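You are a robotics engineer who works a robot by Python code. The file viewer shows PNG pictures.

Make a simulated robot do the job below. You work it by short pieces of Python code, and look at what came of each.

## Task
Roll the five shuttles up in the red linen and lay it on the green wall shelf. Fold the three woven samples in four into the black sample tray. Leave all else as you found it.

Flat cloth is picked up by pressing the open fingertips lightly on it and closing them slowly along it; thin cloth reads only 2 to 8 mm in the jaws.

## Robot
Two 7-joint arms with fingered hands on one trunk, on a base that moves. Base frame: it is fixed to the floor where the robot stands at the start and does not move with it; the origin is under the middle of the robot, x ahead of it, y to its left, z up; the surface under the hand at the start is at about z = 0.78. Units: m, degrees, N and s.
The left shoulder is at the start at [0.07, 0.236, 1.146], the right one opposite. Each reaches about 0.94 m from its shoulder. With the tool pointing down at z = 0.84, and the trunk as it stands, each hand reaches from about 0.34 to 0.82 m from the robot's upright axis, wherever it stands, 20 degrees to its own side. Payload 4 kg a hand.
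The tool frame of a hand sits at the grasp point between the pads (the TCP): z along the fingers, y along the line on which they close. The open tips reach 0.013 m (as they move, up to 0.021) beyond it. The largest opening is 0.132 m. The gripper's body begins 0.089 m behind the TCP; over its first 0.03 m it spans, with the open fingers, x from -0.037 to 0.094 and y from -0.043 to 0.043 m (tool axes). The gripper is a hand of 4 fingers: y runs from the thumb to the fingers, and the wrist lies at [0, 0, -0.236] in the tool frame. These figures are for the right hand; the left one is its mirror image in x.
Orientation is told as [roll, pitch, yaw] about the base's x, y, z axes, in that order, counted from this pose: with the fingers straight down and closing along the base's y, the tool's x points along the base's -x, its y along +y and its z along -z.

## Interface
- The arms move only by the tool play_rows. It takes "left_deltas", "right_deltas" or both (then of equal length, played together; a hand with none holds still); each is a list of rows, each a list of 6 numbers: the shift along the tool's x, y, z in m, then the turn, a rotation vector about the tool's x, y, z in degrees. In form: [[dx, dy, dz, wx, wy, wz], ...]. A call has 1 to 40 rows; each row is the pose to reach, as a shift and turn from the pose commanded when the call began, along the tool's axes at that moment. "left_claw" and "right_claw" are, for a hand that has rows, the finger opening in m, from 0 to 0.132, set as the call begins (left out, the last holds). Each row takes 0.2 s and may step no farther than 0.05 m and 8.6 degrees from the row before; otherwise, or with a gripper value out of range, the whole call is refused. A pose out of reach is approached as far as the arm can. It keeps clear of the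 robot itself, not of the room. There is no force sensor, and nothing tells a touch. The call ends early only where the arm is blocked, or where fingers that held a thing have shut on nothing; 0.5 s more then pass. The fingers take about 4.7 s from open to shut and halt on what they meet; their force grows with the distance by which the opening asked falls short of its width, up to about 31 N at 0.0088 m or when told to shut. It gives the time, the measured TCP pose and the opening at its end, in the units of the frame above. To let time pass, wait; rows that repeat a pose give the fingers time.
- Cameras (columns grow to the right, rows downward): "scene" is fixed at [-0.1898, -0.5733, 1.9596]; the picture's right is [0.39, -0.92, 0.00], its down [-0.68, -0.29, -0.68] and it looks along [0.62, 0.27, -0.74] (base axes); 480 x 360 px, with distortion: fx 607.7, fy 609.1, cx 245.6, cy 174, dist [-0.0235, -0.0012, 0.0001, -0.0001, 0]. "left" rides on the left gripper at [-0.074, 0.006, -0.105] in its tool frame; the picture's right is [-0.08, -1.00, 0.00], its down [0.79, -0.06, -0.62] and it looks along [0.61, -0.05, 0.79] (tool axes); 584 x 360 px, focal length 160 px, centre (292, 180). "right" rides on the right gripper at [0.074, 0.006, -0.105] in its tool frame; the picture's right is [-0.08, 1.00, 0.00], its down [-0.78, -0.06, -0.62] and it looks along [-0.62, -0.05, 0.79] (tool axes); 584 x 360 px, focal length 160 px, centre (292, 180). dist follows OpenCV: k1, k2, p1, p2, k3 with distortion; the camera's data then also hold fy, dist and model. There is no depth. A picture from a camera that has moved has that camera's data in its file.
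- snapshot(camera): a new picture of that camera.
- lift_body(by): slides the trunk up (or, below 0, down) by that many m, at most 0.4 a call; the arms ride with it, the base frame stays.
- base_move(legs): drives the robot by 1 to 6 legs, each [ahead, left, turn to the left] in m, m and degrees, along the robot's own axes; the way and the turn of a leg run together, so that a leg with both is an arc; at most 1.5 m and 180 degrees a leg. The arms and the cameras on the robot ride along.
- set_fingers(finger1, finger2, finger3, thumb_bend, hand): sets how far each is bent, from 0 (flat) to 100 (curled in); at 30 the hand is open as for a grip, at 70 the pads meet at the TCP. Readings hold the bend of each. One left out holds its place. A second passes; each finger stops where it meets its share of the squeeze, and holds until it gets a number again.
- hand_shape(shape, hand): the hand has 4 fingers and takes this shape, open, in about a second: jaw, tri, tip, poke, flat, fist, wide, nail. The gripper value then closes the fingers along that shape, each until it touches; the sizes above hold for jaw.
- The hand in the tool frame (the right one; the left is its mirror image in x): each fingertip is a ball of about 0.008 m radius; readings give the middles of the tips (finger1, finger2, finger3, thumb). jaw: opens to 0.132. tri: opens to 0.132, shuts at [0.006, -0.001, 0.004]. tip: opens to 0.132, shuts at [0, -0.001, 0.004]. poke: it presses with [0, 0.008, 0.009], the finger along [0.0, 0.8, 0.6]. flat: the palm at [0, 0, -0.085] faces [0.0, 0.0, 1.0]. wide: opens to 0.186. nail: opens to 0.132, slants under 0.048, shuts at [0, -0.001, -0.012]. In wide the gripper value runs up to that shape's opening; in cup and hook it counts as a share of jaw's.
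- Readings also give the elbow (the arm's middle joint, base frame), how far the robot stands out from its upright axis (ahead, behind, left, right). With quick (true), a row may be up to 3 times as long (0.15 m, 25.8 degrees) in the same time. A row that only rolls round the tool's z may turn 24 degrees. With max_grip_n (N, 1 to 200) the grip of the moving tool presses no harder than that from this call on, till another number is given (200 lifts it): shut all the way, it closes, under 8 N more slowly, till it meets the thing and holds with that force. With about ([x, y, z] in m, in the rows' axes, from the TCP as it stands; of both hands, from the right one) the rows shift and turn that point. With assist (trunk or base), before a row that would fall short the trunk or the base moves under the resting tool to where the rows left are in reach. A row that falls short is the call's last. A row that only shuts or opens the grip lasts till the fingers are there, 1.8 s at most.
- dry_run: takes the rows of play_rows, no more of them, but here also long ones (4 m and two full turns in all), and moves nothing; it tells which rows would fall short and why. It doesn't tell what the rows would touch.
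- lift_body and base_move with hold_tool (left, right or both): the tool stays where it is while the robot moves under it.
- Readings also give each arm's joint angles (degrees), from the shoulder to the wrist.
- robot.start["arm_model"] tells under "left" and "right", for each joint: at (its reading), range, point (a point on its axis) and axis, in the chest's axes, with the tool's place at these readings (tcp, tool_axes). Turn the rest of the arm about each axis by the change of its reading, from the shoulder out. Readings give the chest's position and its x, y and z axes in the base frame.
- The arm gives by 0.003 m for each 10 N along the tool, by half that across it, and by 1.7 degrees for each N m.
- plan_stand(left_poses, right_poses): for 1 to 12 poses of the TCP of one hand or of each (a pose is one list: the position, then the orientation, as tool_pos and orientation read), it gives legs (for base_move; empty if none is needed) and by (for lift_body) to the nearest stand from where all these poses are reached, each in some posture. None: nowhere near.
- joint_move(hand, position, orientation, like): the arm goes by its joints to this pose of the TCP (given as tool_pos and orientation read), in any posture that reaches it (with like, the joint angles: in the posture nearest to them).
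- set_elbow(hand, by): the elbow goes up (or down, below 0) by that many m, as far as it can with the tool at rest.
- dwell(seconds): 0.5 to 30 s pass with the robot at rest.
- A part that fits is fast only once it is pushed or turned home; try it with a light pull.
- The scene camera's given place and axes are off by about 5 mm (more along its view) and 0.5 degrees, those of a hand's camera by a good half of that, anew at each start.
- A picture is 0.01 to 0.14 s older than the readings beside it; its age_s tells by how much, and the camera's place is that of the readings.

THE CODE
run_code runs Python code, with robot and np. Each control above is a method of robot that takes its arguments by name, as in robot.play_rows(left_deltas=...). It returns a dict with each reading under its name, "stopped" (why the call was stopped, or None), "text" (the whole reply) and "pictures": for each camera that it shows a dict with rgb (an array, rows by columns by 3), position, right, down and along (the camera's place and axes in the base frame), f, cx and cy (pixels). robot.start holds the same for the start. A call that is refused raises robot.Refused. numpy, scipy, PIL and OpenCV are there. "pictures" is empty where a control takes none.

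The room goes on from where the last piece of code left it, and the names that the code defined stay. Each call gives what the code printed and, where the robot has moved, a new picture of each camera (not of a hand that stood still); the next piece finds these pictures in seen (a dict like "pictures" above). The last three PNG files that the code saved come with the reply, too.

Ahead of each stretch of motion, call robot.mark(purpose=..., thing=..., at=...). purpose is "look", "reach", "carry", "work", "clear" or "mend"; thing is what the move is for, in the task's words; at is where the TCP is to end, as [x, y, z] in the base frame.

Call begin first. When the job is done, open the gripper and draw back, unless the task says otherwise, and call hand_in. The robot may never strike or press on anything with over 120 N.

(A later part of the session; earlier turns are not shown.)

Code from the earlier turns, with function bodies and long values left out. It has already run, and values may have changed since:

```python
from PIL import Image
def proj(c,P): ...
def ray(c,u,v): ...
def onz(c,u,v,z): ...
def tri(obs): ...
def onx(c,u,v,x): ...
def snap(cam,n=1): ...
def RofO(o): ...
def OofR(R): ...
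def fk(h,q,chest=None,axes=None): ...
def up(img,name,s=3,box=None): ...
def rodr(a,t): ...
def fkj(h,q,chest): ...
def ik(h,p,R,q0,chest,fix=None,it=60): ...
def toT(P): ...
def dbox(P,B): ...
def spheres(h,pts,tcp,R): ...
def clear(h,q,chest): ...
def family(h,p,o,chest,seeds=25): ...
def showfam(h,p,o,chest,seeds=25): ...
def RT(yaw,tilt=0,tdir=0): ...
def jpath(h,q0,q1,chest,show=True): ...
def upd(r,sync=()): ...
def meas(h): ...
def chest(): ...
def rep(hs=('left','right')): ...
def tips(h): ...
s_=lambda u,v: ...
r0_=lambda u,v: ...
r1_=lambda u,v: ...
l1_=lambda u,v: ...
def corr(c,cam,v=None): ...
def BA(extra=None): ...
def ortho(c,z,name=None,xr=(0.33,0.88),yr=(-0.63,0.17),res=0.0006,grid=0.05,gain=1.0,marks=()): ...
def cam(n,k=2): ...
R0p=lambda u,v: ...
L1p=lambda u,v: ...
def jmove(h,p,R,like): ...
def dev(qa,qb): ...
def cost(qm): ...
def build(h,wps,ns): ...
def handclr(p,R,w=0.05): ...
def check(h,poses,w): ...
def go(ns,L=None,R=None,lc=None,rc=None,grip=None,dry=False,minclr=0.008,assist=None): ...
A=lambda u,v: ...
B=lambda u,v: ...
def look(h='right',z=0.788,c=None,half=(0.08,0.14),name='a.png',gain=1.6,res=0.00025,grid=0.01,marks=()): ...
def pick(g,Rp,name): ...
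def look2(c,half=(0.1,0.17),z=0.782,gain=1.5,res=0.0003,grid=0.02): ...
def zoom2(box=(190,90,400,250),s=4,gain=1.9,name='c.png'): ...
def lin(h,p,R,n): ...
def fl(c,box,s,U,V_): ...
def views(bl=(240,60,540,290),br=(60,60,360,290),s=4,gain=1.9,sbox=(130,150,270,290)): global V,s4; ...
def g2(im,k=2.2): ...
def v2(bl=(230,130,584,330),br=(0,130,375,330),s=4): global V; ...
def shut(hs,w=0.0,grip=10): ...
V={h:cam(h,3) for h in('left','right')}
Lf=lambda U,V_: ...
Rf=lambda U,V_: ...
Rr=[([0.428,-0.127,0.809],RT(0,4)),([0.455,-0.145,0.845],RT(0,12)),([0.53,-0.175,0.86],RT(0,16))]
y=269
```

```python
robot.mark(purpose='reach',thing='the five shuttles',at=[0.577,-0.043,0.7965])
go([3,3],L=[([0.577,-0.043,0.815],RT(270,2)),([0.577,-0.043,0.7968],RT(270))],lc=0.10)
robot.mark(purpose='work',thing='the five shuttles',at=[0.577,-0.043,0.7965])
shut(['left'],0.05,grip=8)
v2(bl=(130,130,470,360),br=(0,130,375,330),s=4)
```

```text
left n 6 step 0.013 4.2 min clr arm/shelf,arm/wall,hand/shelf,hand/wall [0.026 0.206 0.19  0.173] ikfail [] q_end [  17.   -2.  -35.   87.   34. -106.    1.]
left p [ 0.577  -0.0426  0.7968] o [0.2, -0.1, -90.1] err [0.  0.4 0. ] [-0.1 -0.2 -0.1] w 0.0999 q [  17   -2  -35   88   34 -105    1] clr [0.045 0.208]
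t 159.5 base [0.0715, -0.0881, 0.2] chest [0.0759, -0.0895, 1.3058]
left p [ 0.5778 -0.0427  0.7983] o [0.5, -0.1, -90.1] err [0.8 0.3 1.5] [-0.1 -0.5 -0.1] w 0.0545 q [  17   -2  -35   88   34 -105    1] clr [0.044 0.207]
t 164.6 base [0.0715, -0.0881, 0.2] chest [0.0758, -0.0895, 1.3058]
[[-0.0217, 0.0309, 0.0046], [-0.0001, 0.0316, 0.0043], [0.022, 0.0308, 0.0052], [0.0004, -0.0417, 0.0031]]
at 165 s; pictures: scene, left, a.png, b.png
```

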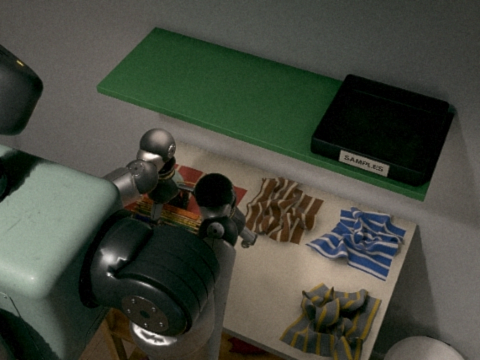

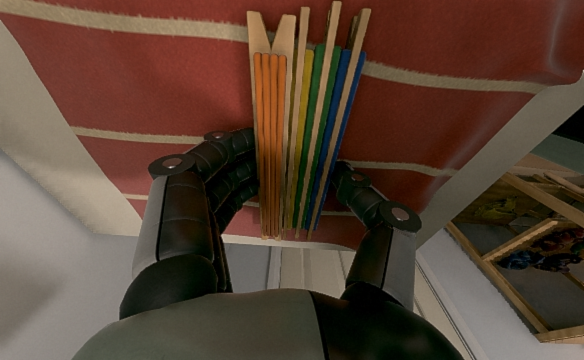

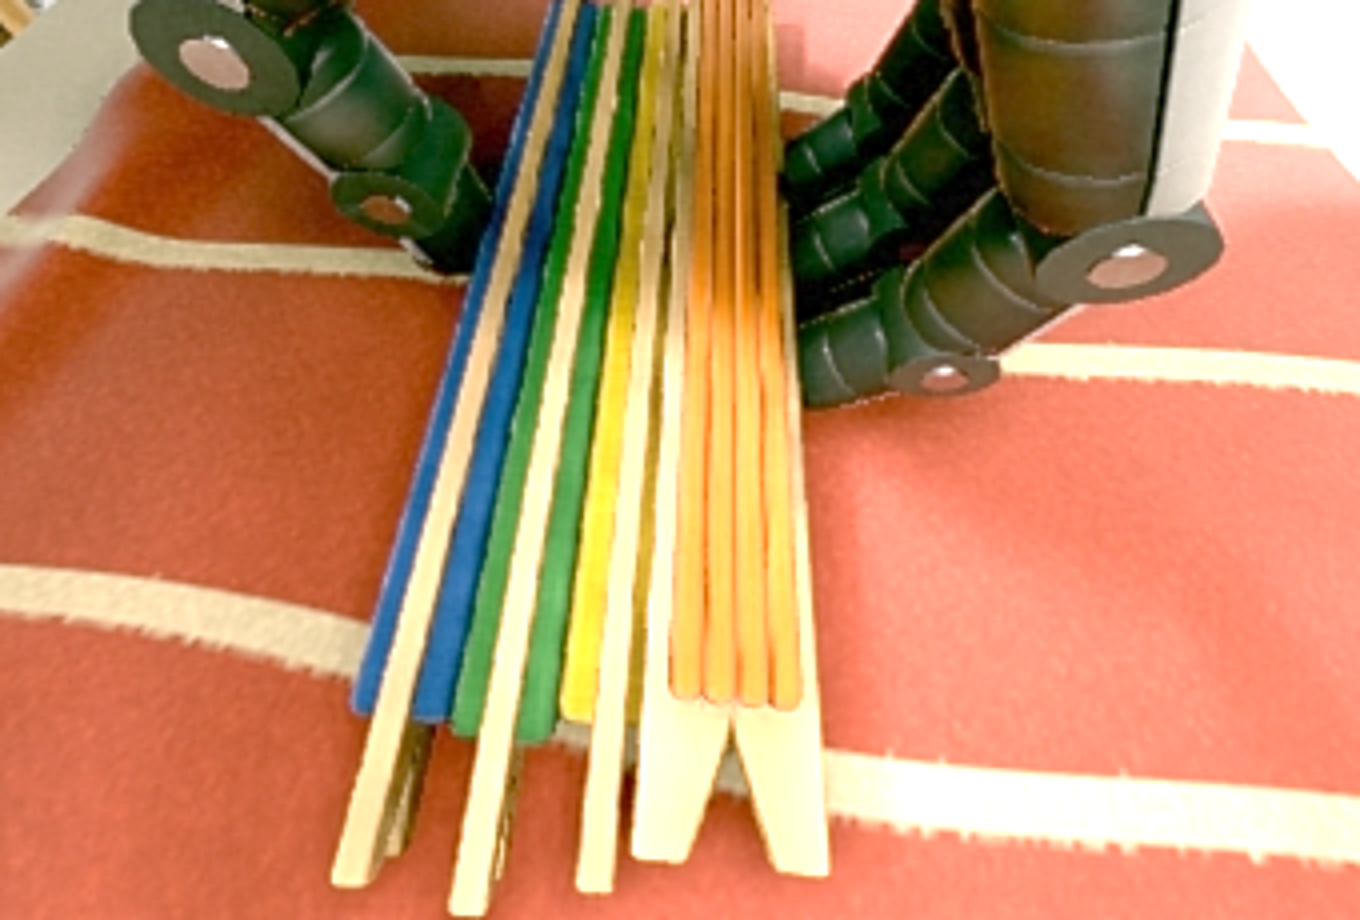

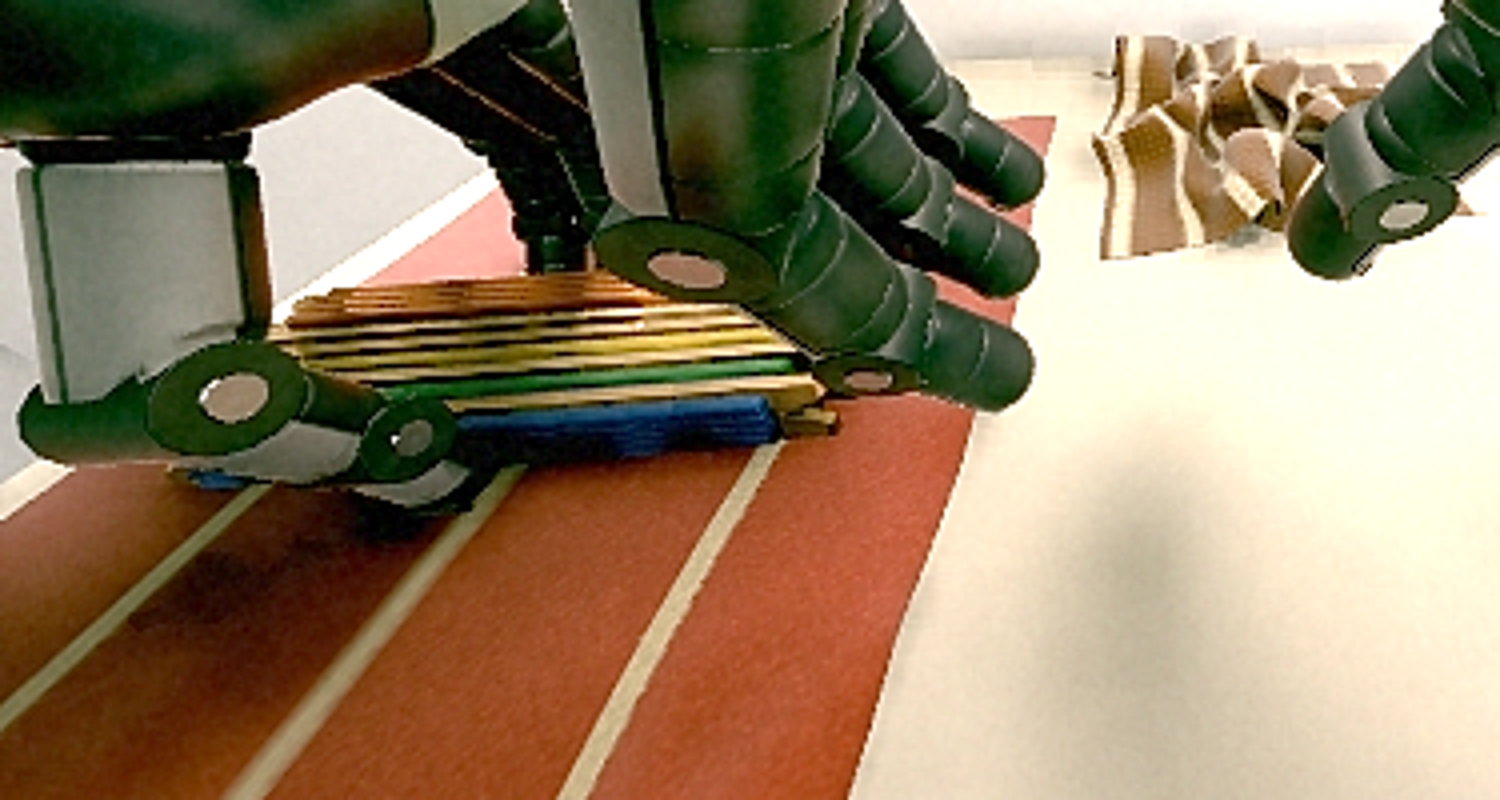

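```python
robot.mark(purpose='carry',thing='the five shuttles',at=[0.626,-0.045,0.798])
go([2,4],L=[([0.579,-0.043,0.8025],RT(270)),([0.626,-0.047,0.802],RT(270))])
v2(bl=(0,100,584,360),br=(0,130,375,330),s=2.7)
ortho(V['left'],0.782,'c.png',xr=(0.36,0.80),yr=(-0.20,0.14),res=0.0004,grid=0.02,gain=1.7)
```

```text
left n 6 step 0.016 0.0 min clr arm/shelf,arm/wall,hand/shelf,hand/wall [0.041 0.157 0.233 0.154] ikfail [] q_end [  24.   -6.  -30.   77.   32. -103.   -1.]
left p [ 0.6262 -0.0466  0.8021] o [0.1, -0.1, -90.1] err [0.2 0.4 0.1] [-0.1 -0.1 -0.1] w 0.0519 q [  23   -6  -30   78   31 -102   -1] clr [0.038 0.158]
t 166.3 base [0.0715, -0.0881, 0.2] chest [0.0762, -0.0896, 1.3057]
at 166 s; pictures: scene, left, a.png, b.png, c.png
```

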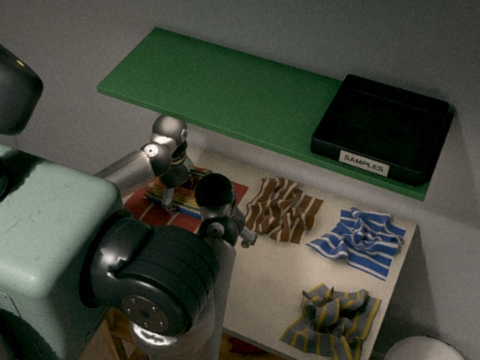

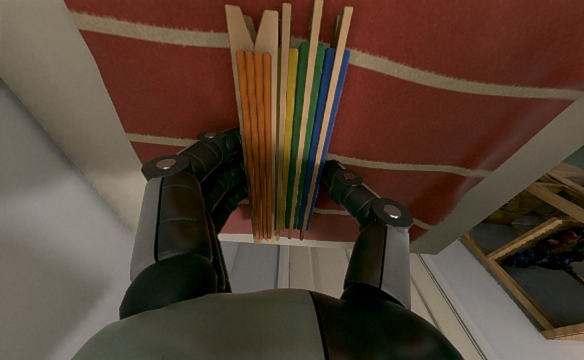

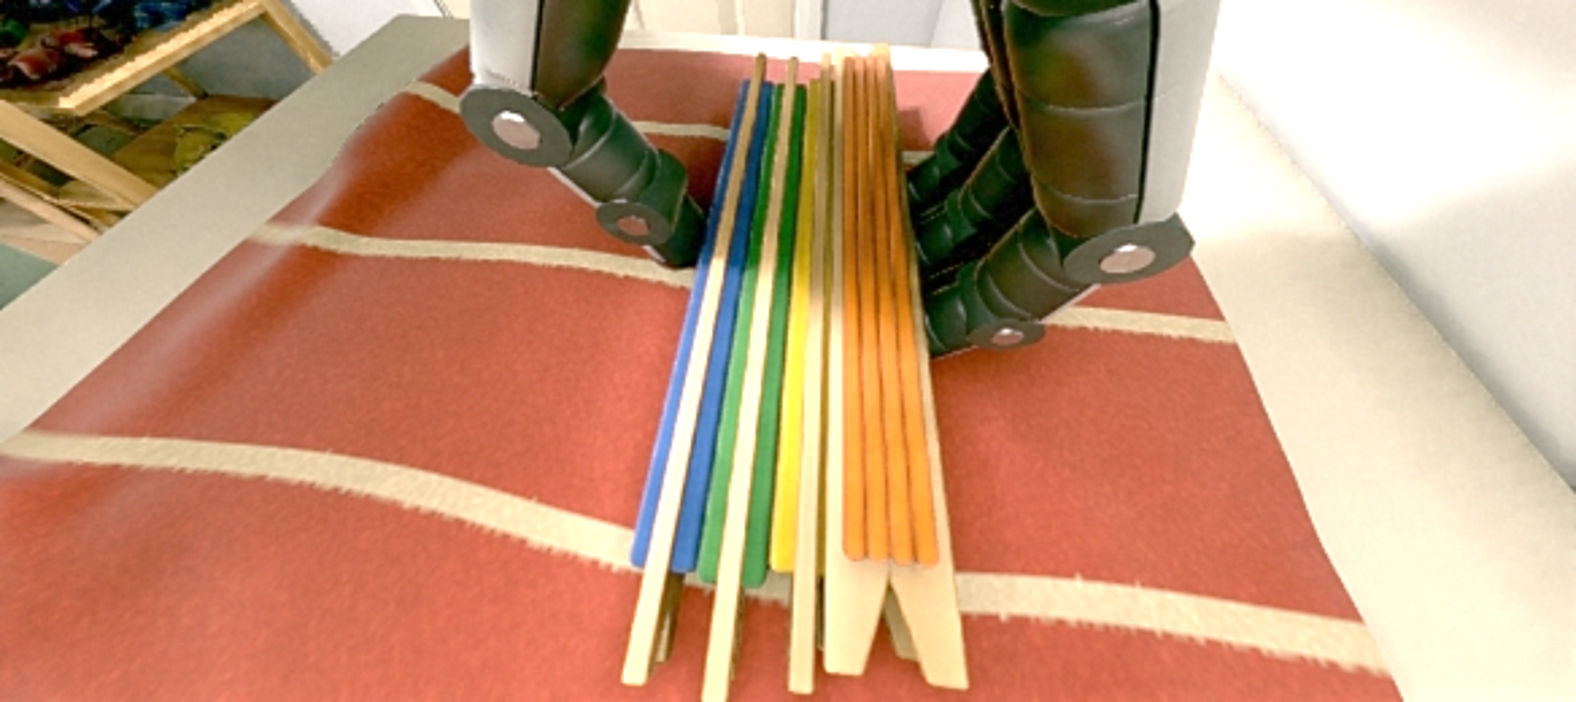

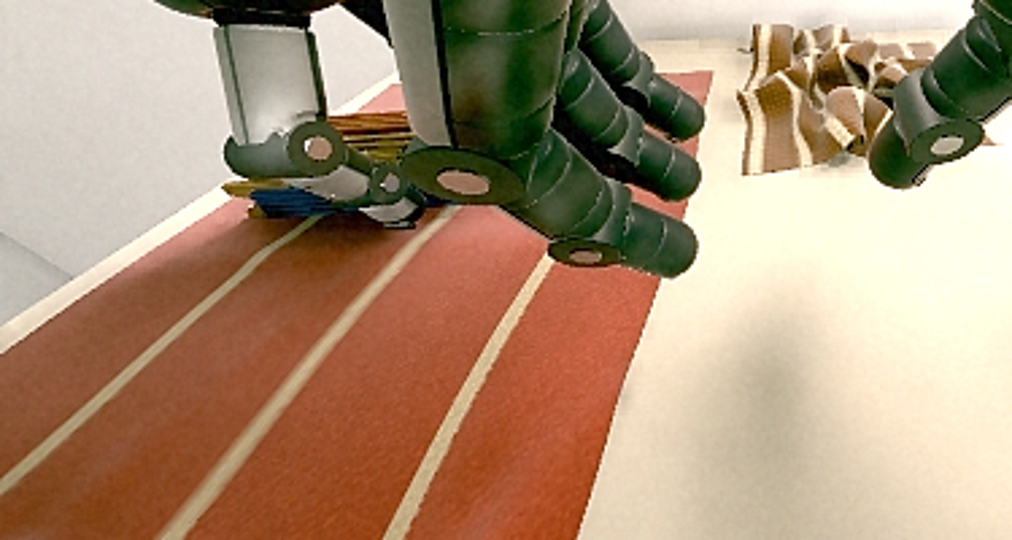

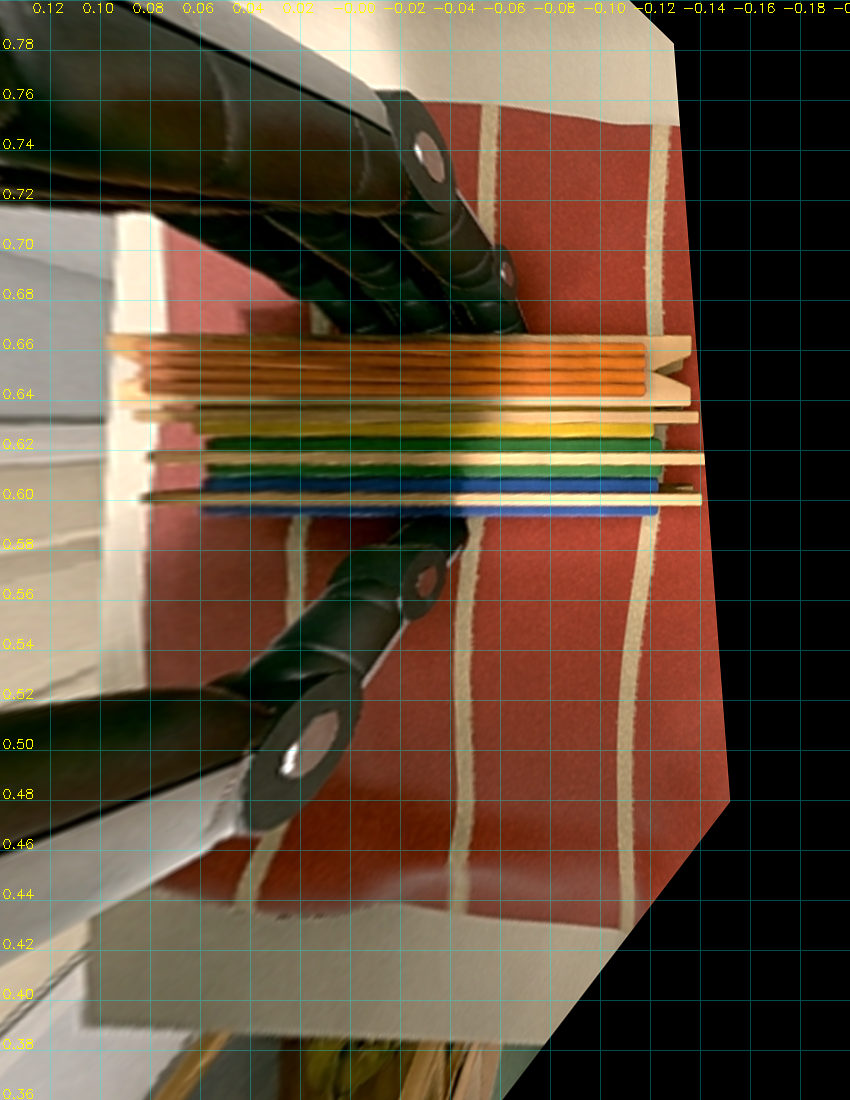

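```python
robot.mark(purpose='clear',thing='the five shuttles',at=[0.626,-0.047,0.825])
go([2],L=[([0.626,-0.047,0.7985],RT(270))])
shut(['left'],0.072,grip=8)
robot.mark(purpose='reach',thing='far edge of the red linen',at=[0.745,0.038,0.815])
L=[([0.626,-0.047,0.826],RT(270,3)),([0.66,-0.01,0.832],RT(235,9)),([0.745,0.038,0.818],RT(180,4))]
R=[([0.55,-0.233,0.86],RT(0,16)),([0.64,-0.205,0.845],RT(0,14)),([0.735,-0.150,0.818],RT(0,4))]
go([3,6,8],L=L,R=R,dry=True)
```

```text
left n 2 step 0.002 0.0 min clr arm/shelf,arm/wall,hand/shelf,hand/wall [0.043 0.157 0.235 0.155] ikfail [] q_end [  24.   -6.  -30.   77.   31. -102.   -1.]
left p [ 0.6269 -0.0471  0.8004] o [0.4, -0.1, -90.0] err [ 0.9 -0.1  1.9] [-0.1 -0.4  0. ] w 0.0522 q [  23   -6  -30   77   31 -102   -1] clr [0.039 0.158]
t 167.3 base [0.0715, -0.0881, 0.2] chest [0.0759, -0.0896, 1.3058]
left p [ 0.626  -0.0464  0.7983] o [0.1, -0.1, -90.0] err [ 0.   0.6 -0.2] [-0.1 -0.1  0. ] w 0.0721 q [  23   -6  -30   77   31 -102   -1] clr [0.042 0.159]
t 168.4 base [0.0715, -0.0881, 0.2] chest [0.0761, -0.0896, 1.3057]
[[-0.0233, 0.0433, 0.0063], [-0.0001, 0.0443, 0.0048], [0.0223, 0.0447, 0.0061], [-0.0003, -0.0448, 0.0026]]
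  left n 17 step 0.017 9.1 min clr arm/shelf,arm/wall,hand/shelf,hand/wall [0.015 0.048 0.195 0.049] ikfail [] q_end [ 37.  -5.  -8.  58. -12. -92. -69.]
  right n 17 step 0.019 1.7 min clr arm/shelf,arm/wall,hand/shelf,hand/wall [0.006 0.051 0.17  0.052] ikfail [] q_end [ 37.  -9. -13.  57. -10. -92. -64.]
at 169 s; pictures: scene, left
```

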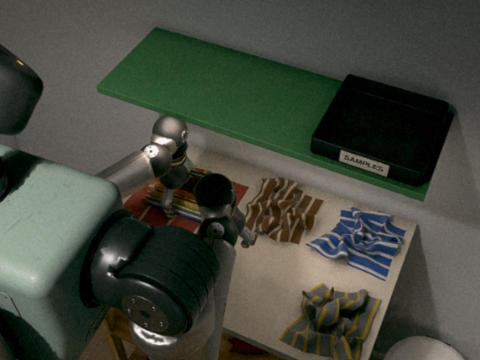

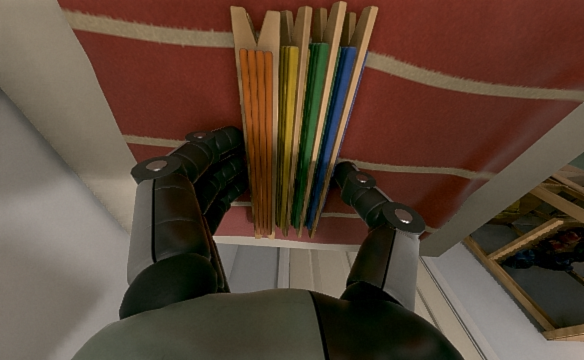

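```python
v2(bl=(170,110,430,360),br=(30,150,300,300),s=4.5)
ortho(V['left'],0.800,'c.png',xr=(0.55,0.70),yr=(-0.16,0.07),res=0.0002,grid=0.01,gain=1.7,marks=list(tips('left')))
print(V['left']['position'],tips('left'))
```

```text
[ 0.62963528 -0.11800483  0.90115504] [[ 0.66931093 -0.06971083  0.79211626]
 [ 0.67030831 -0.04650824  0.79357751]
 [ 0.67071058 -0.02411054  0.79223911]
 [ 0.58120461 -0.04670467  0.79562234]]
at 170 s; pictures: a.png, b.png, c.png
```

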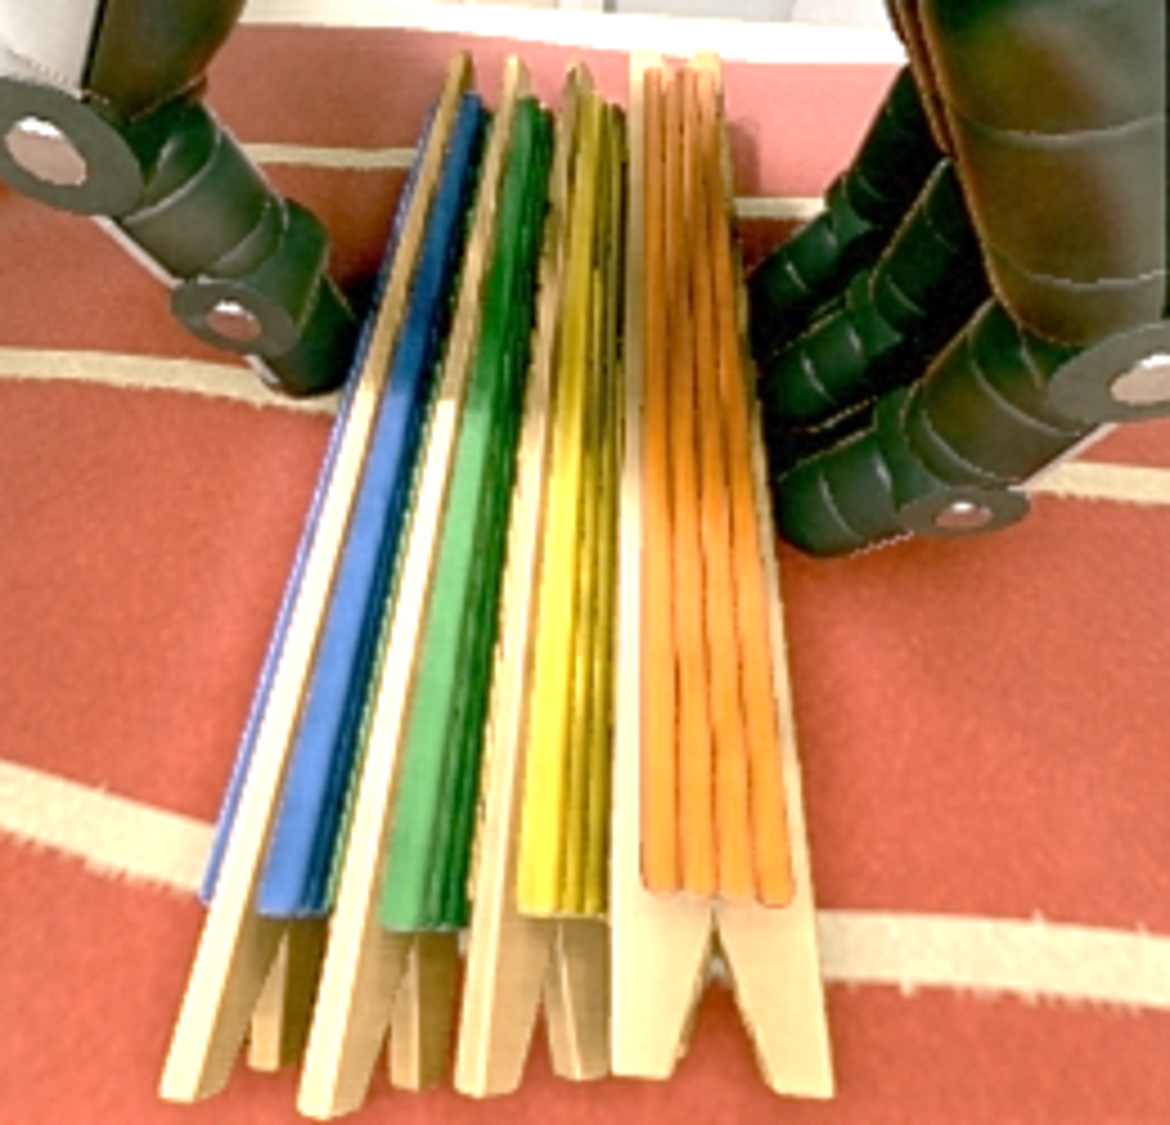

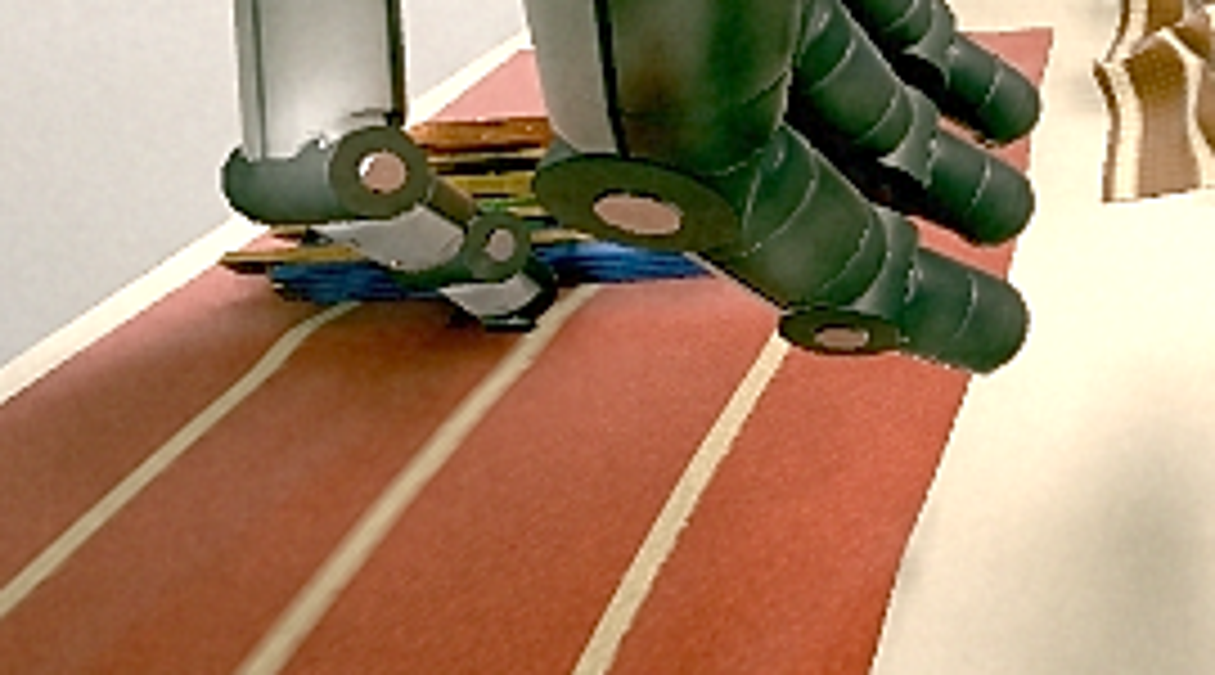

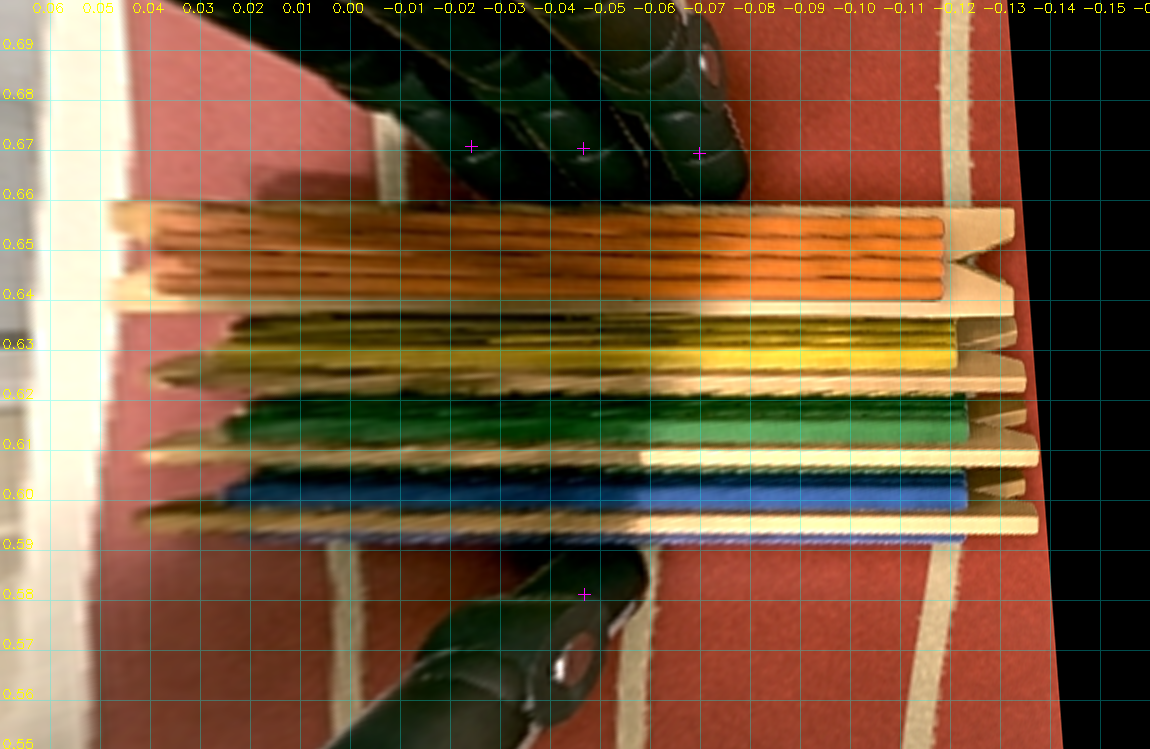

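```python
V0=V['left']
shut(['left'],0.080,grip=8)
V1=cam('left',2)
a=ortho(V0,0.800,None,xr=(0.57,0.68),yr=(-0.15,-0.03),res=0.0002,grid=0.01,gain=1.7)
b=ortho(V1,0.800,None,xr=(0.57,0.68),yr=(-0.15,-0.03),res=0.0002,grid=0.01,gain=1.7)
Image.fromarray(np.hstack([a,b])).save('a.png')
up(g2(V1['rgb'])[::-1,::-1],'b.png',4.5,(170,110,430,360))
```

```text
left p [ 0.6262 -0.0464  0.7983] o [0.1, 0.0, -90.0] err [ 0.2  0.6 -0.2] [-0.  -0.1  0. ] w 0.0784 q [  23   -6  -30   77   31 -102   -1] clr [0.042 0.158]
t 170.1 base [0.0715, -0.0881, 0.2] chest [0.0762, -0.0896, 1.3058]
[[-0.0237, 0.0462, 0.0059], [0.0, 0.0474, 0.0051], [0.023, 0.0477, 0.0064], [-0.0002, -0.0494, 0.003]]
at 170 s; pictures: scene, left, a.png, b.png
```

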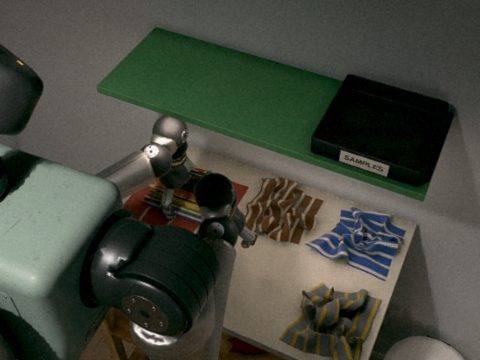

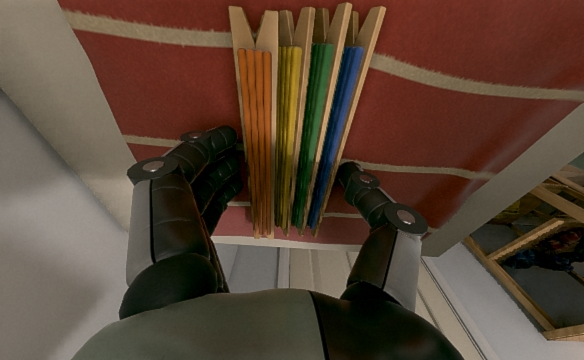

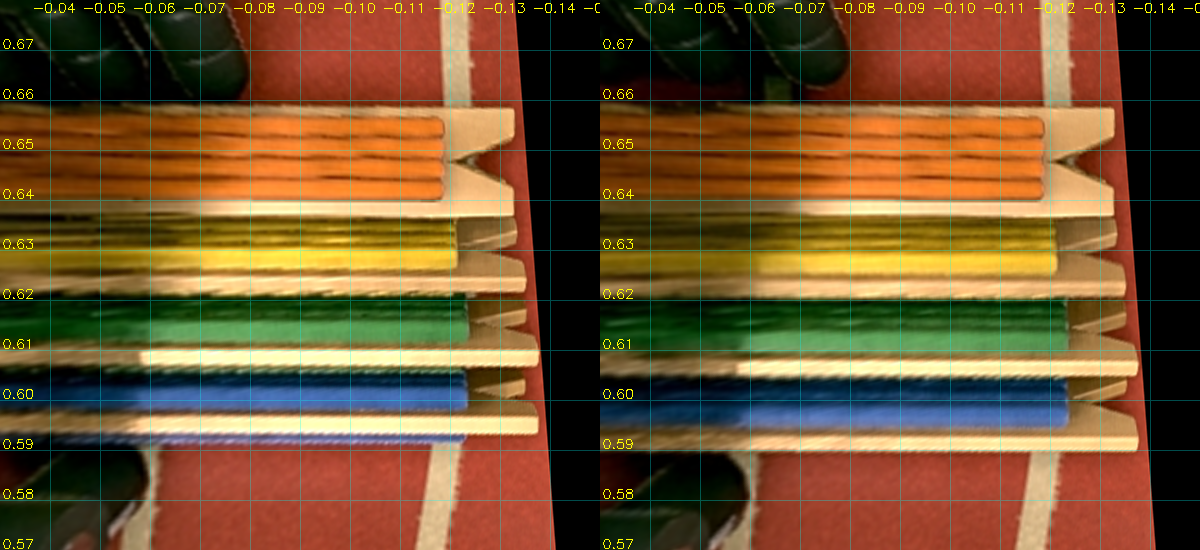

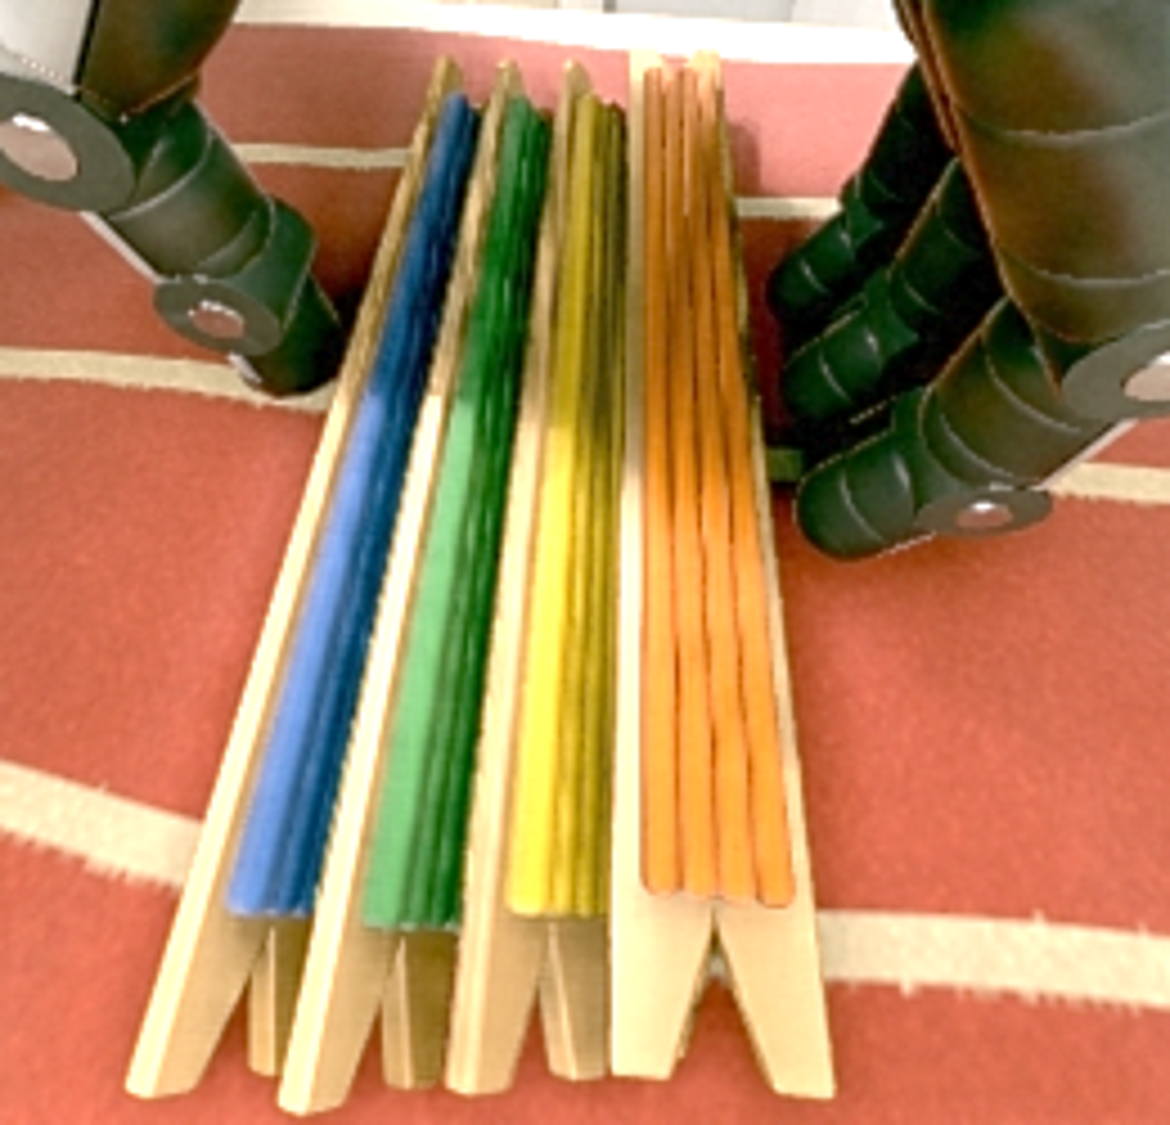

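```python
robot.mark(purpose='work',thing='the five shuttles',at=[0.643,-0.047,0.802])
go([2,3],L=[([0.633,-0.047,0.802],RT(270)),([0.6435,-0.047,0.8025],RT(270))])
V1=cam('left',2)
ortho(V1,0.800,'a.png',xr=(0.56,0.70),yr=(-0.16,0.07),res=0.0002,grid=0.01,gain=1.7,marks=list(tips('left')))
up(g2(V1['rgb'])[::-1,::-1],'b.png',4.5,(150,110,410,360))
```

```text
left n 5 step 0.005 0.0 min clr arm/shelf,arm/wall,hand/shelf,hand/wall [0.041 0.14  0.233 0.124] ikfail [] q_end [  26.   -8.  -28.   73.   30. -101.   -1.]
left p [ 0.6432 -0.0469  0.8029] o [0.0, -0.1, -90.1] err [-0.3  0.1  0.4] [-0.1  0.  -0.1] w 0.0788 q [  26   -8  -28   73   30 -101   -2] clr [0.037 0.141]
t 171.5 base [0.0715, -0.0881, 0.2] chest [0.0764, -0.0896, 1.3058]
at 172 s; pictures: scene, left, a.png, b.png
```

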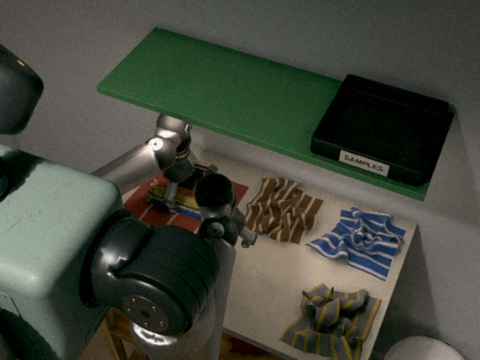

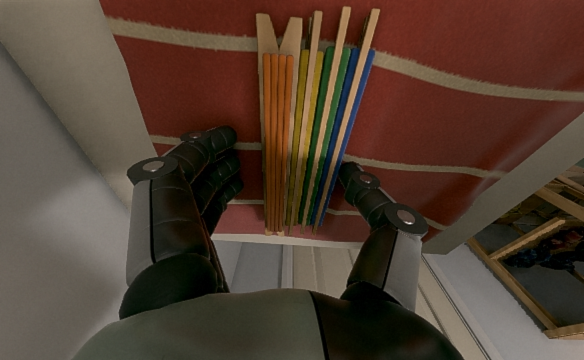

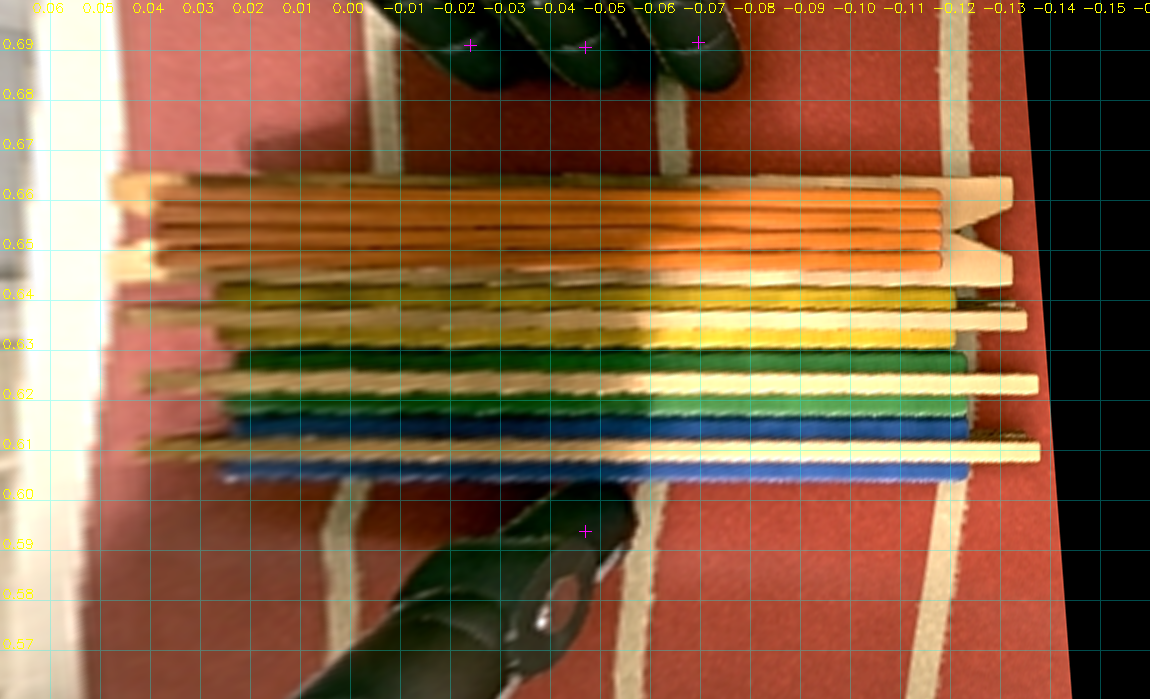

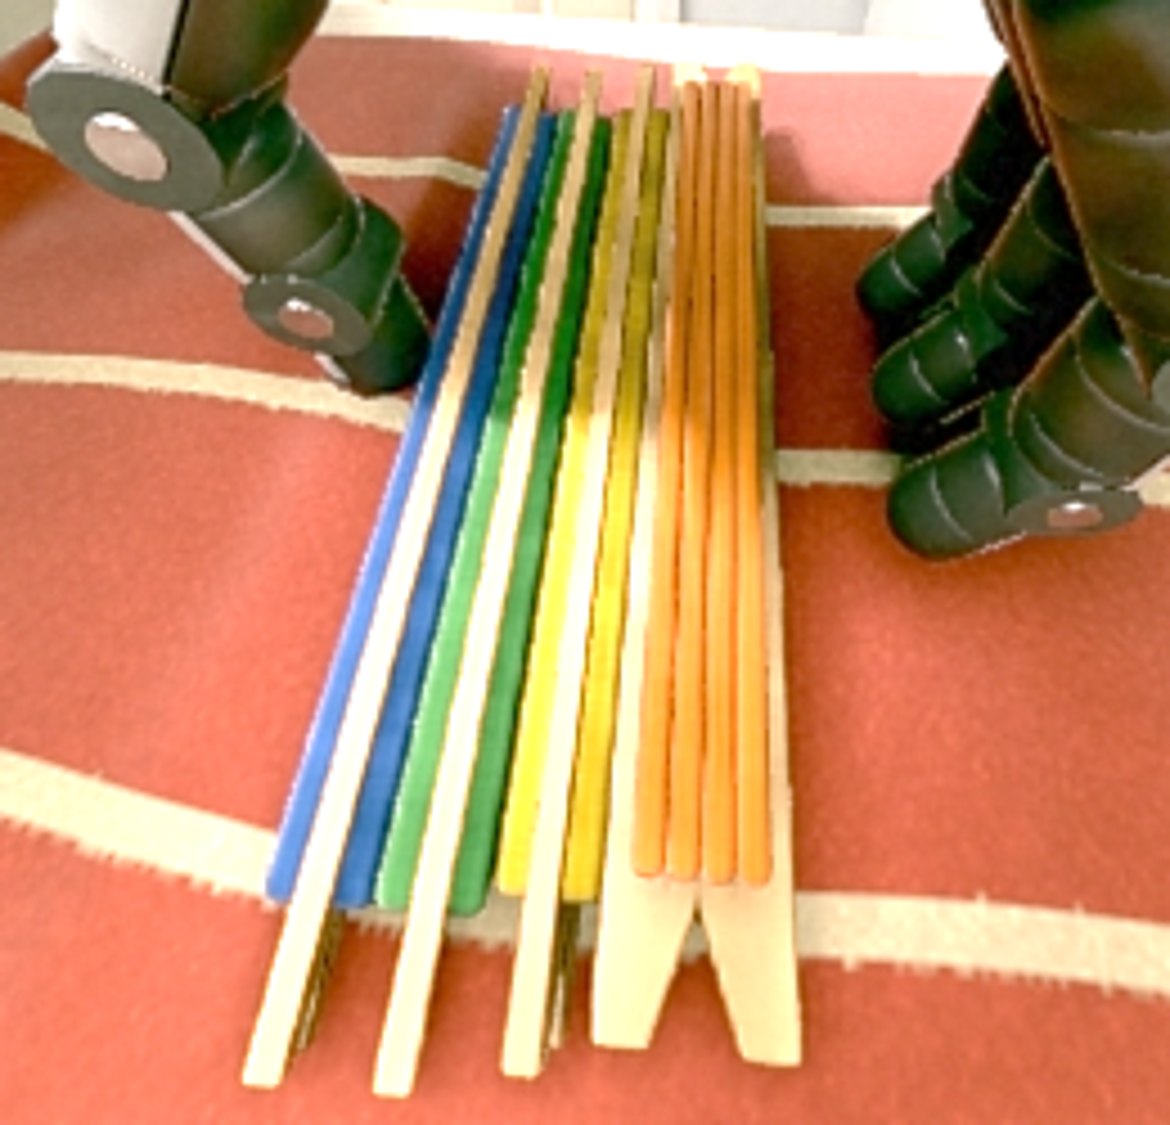

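```python
robot.mark(purpose='reach',thing='far edge of the red linen',at=[0.745,0.038,0.815])
L=[([0.641,-0.047,0.826],RT(270,4)),([0.668,-0.012,0.832],RT(237,10)),([0.748,0.038,0.815],RT(180,4))]
R=[([0.55,-0.235,0.858],RT(0,16)),([0.635,-0.215,0.84],RT(0,17)),([0.738,-0.150,0.813],RT(0,5))]
go([4,6,9],L=L,R=R,rc=0.05)
v2(bl=(130,100,500,360),br=(90,100,460,360),s=3.6)
ortho(V['left'],0.782,None)
a=ortho(V['left'],0.782,None,xr=(0.62,0.82),yr=(-0.06,0.12),res=0.0003,grid=0.01,gain=1.5,marks=list(tips('left')))
b=ortho(V['right'],0.782,None,xr=(0.62,0.82),yr=(-0.24,-0.06),res=0.0003,grid=0.01,gain=1.5,marks=list(tips('right')))
Image.fromarray(np.hstack([a,b])).save('c.png')
```

```text
left n 19 step 0.014 8.5 min clr arm/shelf,arm/wall,hand/shelf,hand/wall [0.015 0.045 0.194 0.045] ikfail [] q_end [ 38.  -5.  -7.  57. -13. -91. -68.]
  right n 19 step 0.018 2.0 min clr arm/shelf,arm/wall,hand/shelf,hand/wall [0.016 0.05  0.172 0.049] ikfail [] q_end [ 37.  -9. -13.  57. -10. -90. -64.]
left p [0.748  0.0383 0.8147] o [0.2, 3.9, -179.6] err [ 0.   0.3 -0.3] [-0.2  0.1  0.4] w 0.0788 q [ 38  -5  -7  58 -15 -91 -66] clr [0.025 0.045]
right p [ 0.7382 -0.1491  0.8127] o [-0.2, -5.1, -0.1] err [ 0.2  0.9 -0.3] [-0.2 -0.1 -0.1] w 0.0498 q [ 37  -8 -14  58 -11 -90 -62] clr [0.027 0.05 ]
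t 176.5 base [0.0715, -0.0881, 0.2] chest [0.0782, -0.0888, 1.3056]
at 177 s; pictures: scene, right, left, a.png, b.png, c.png
```

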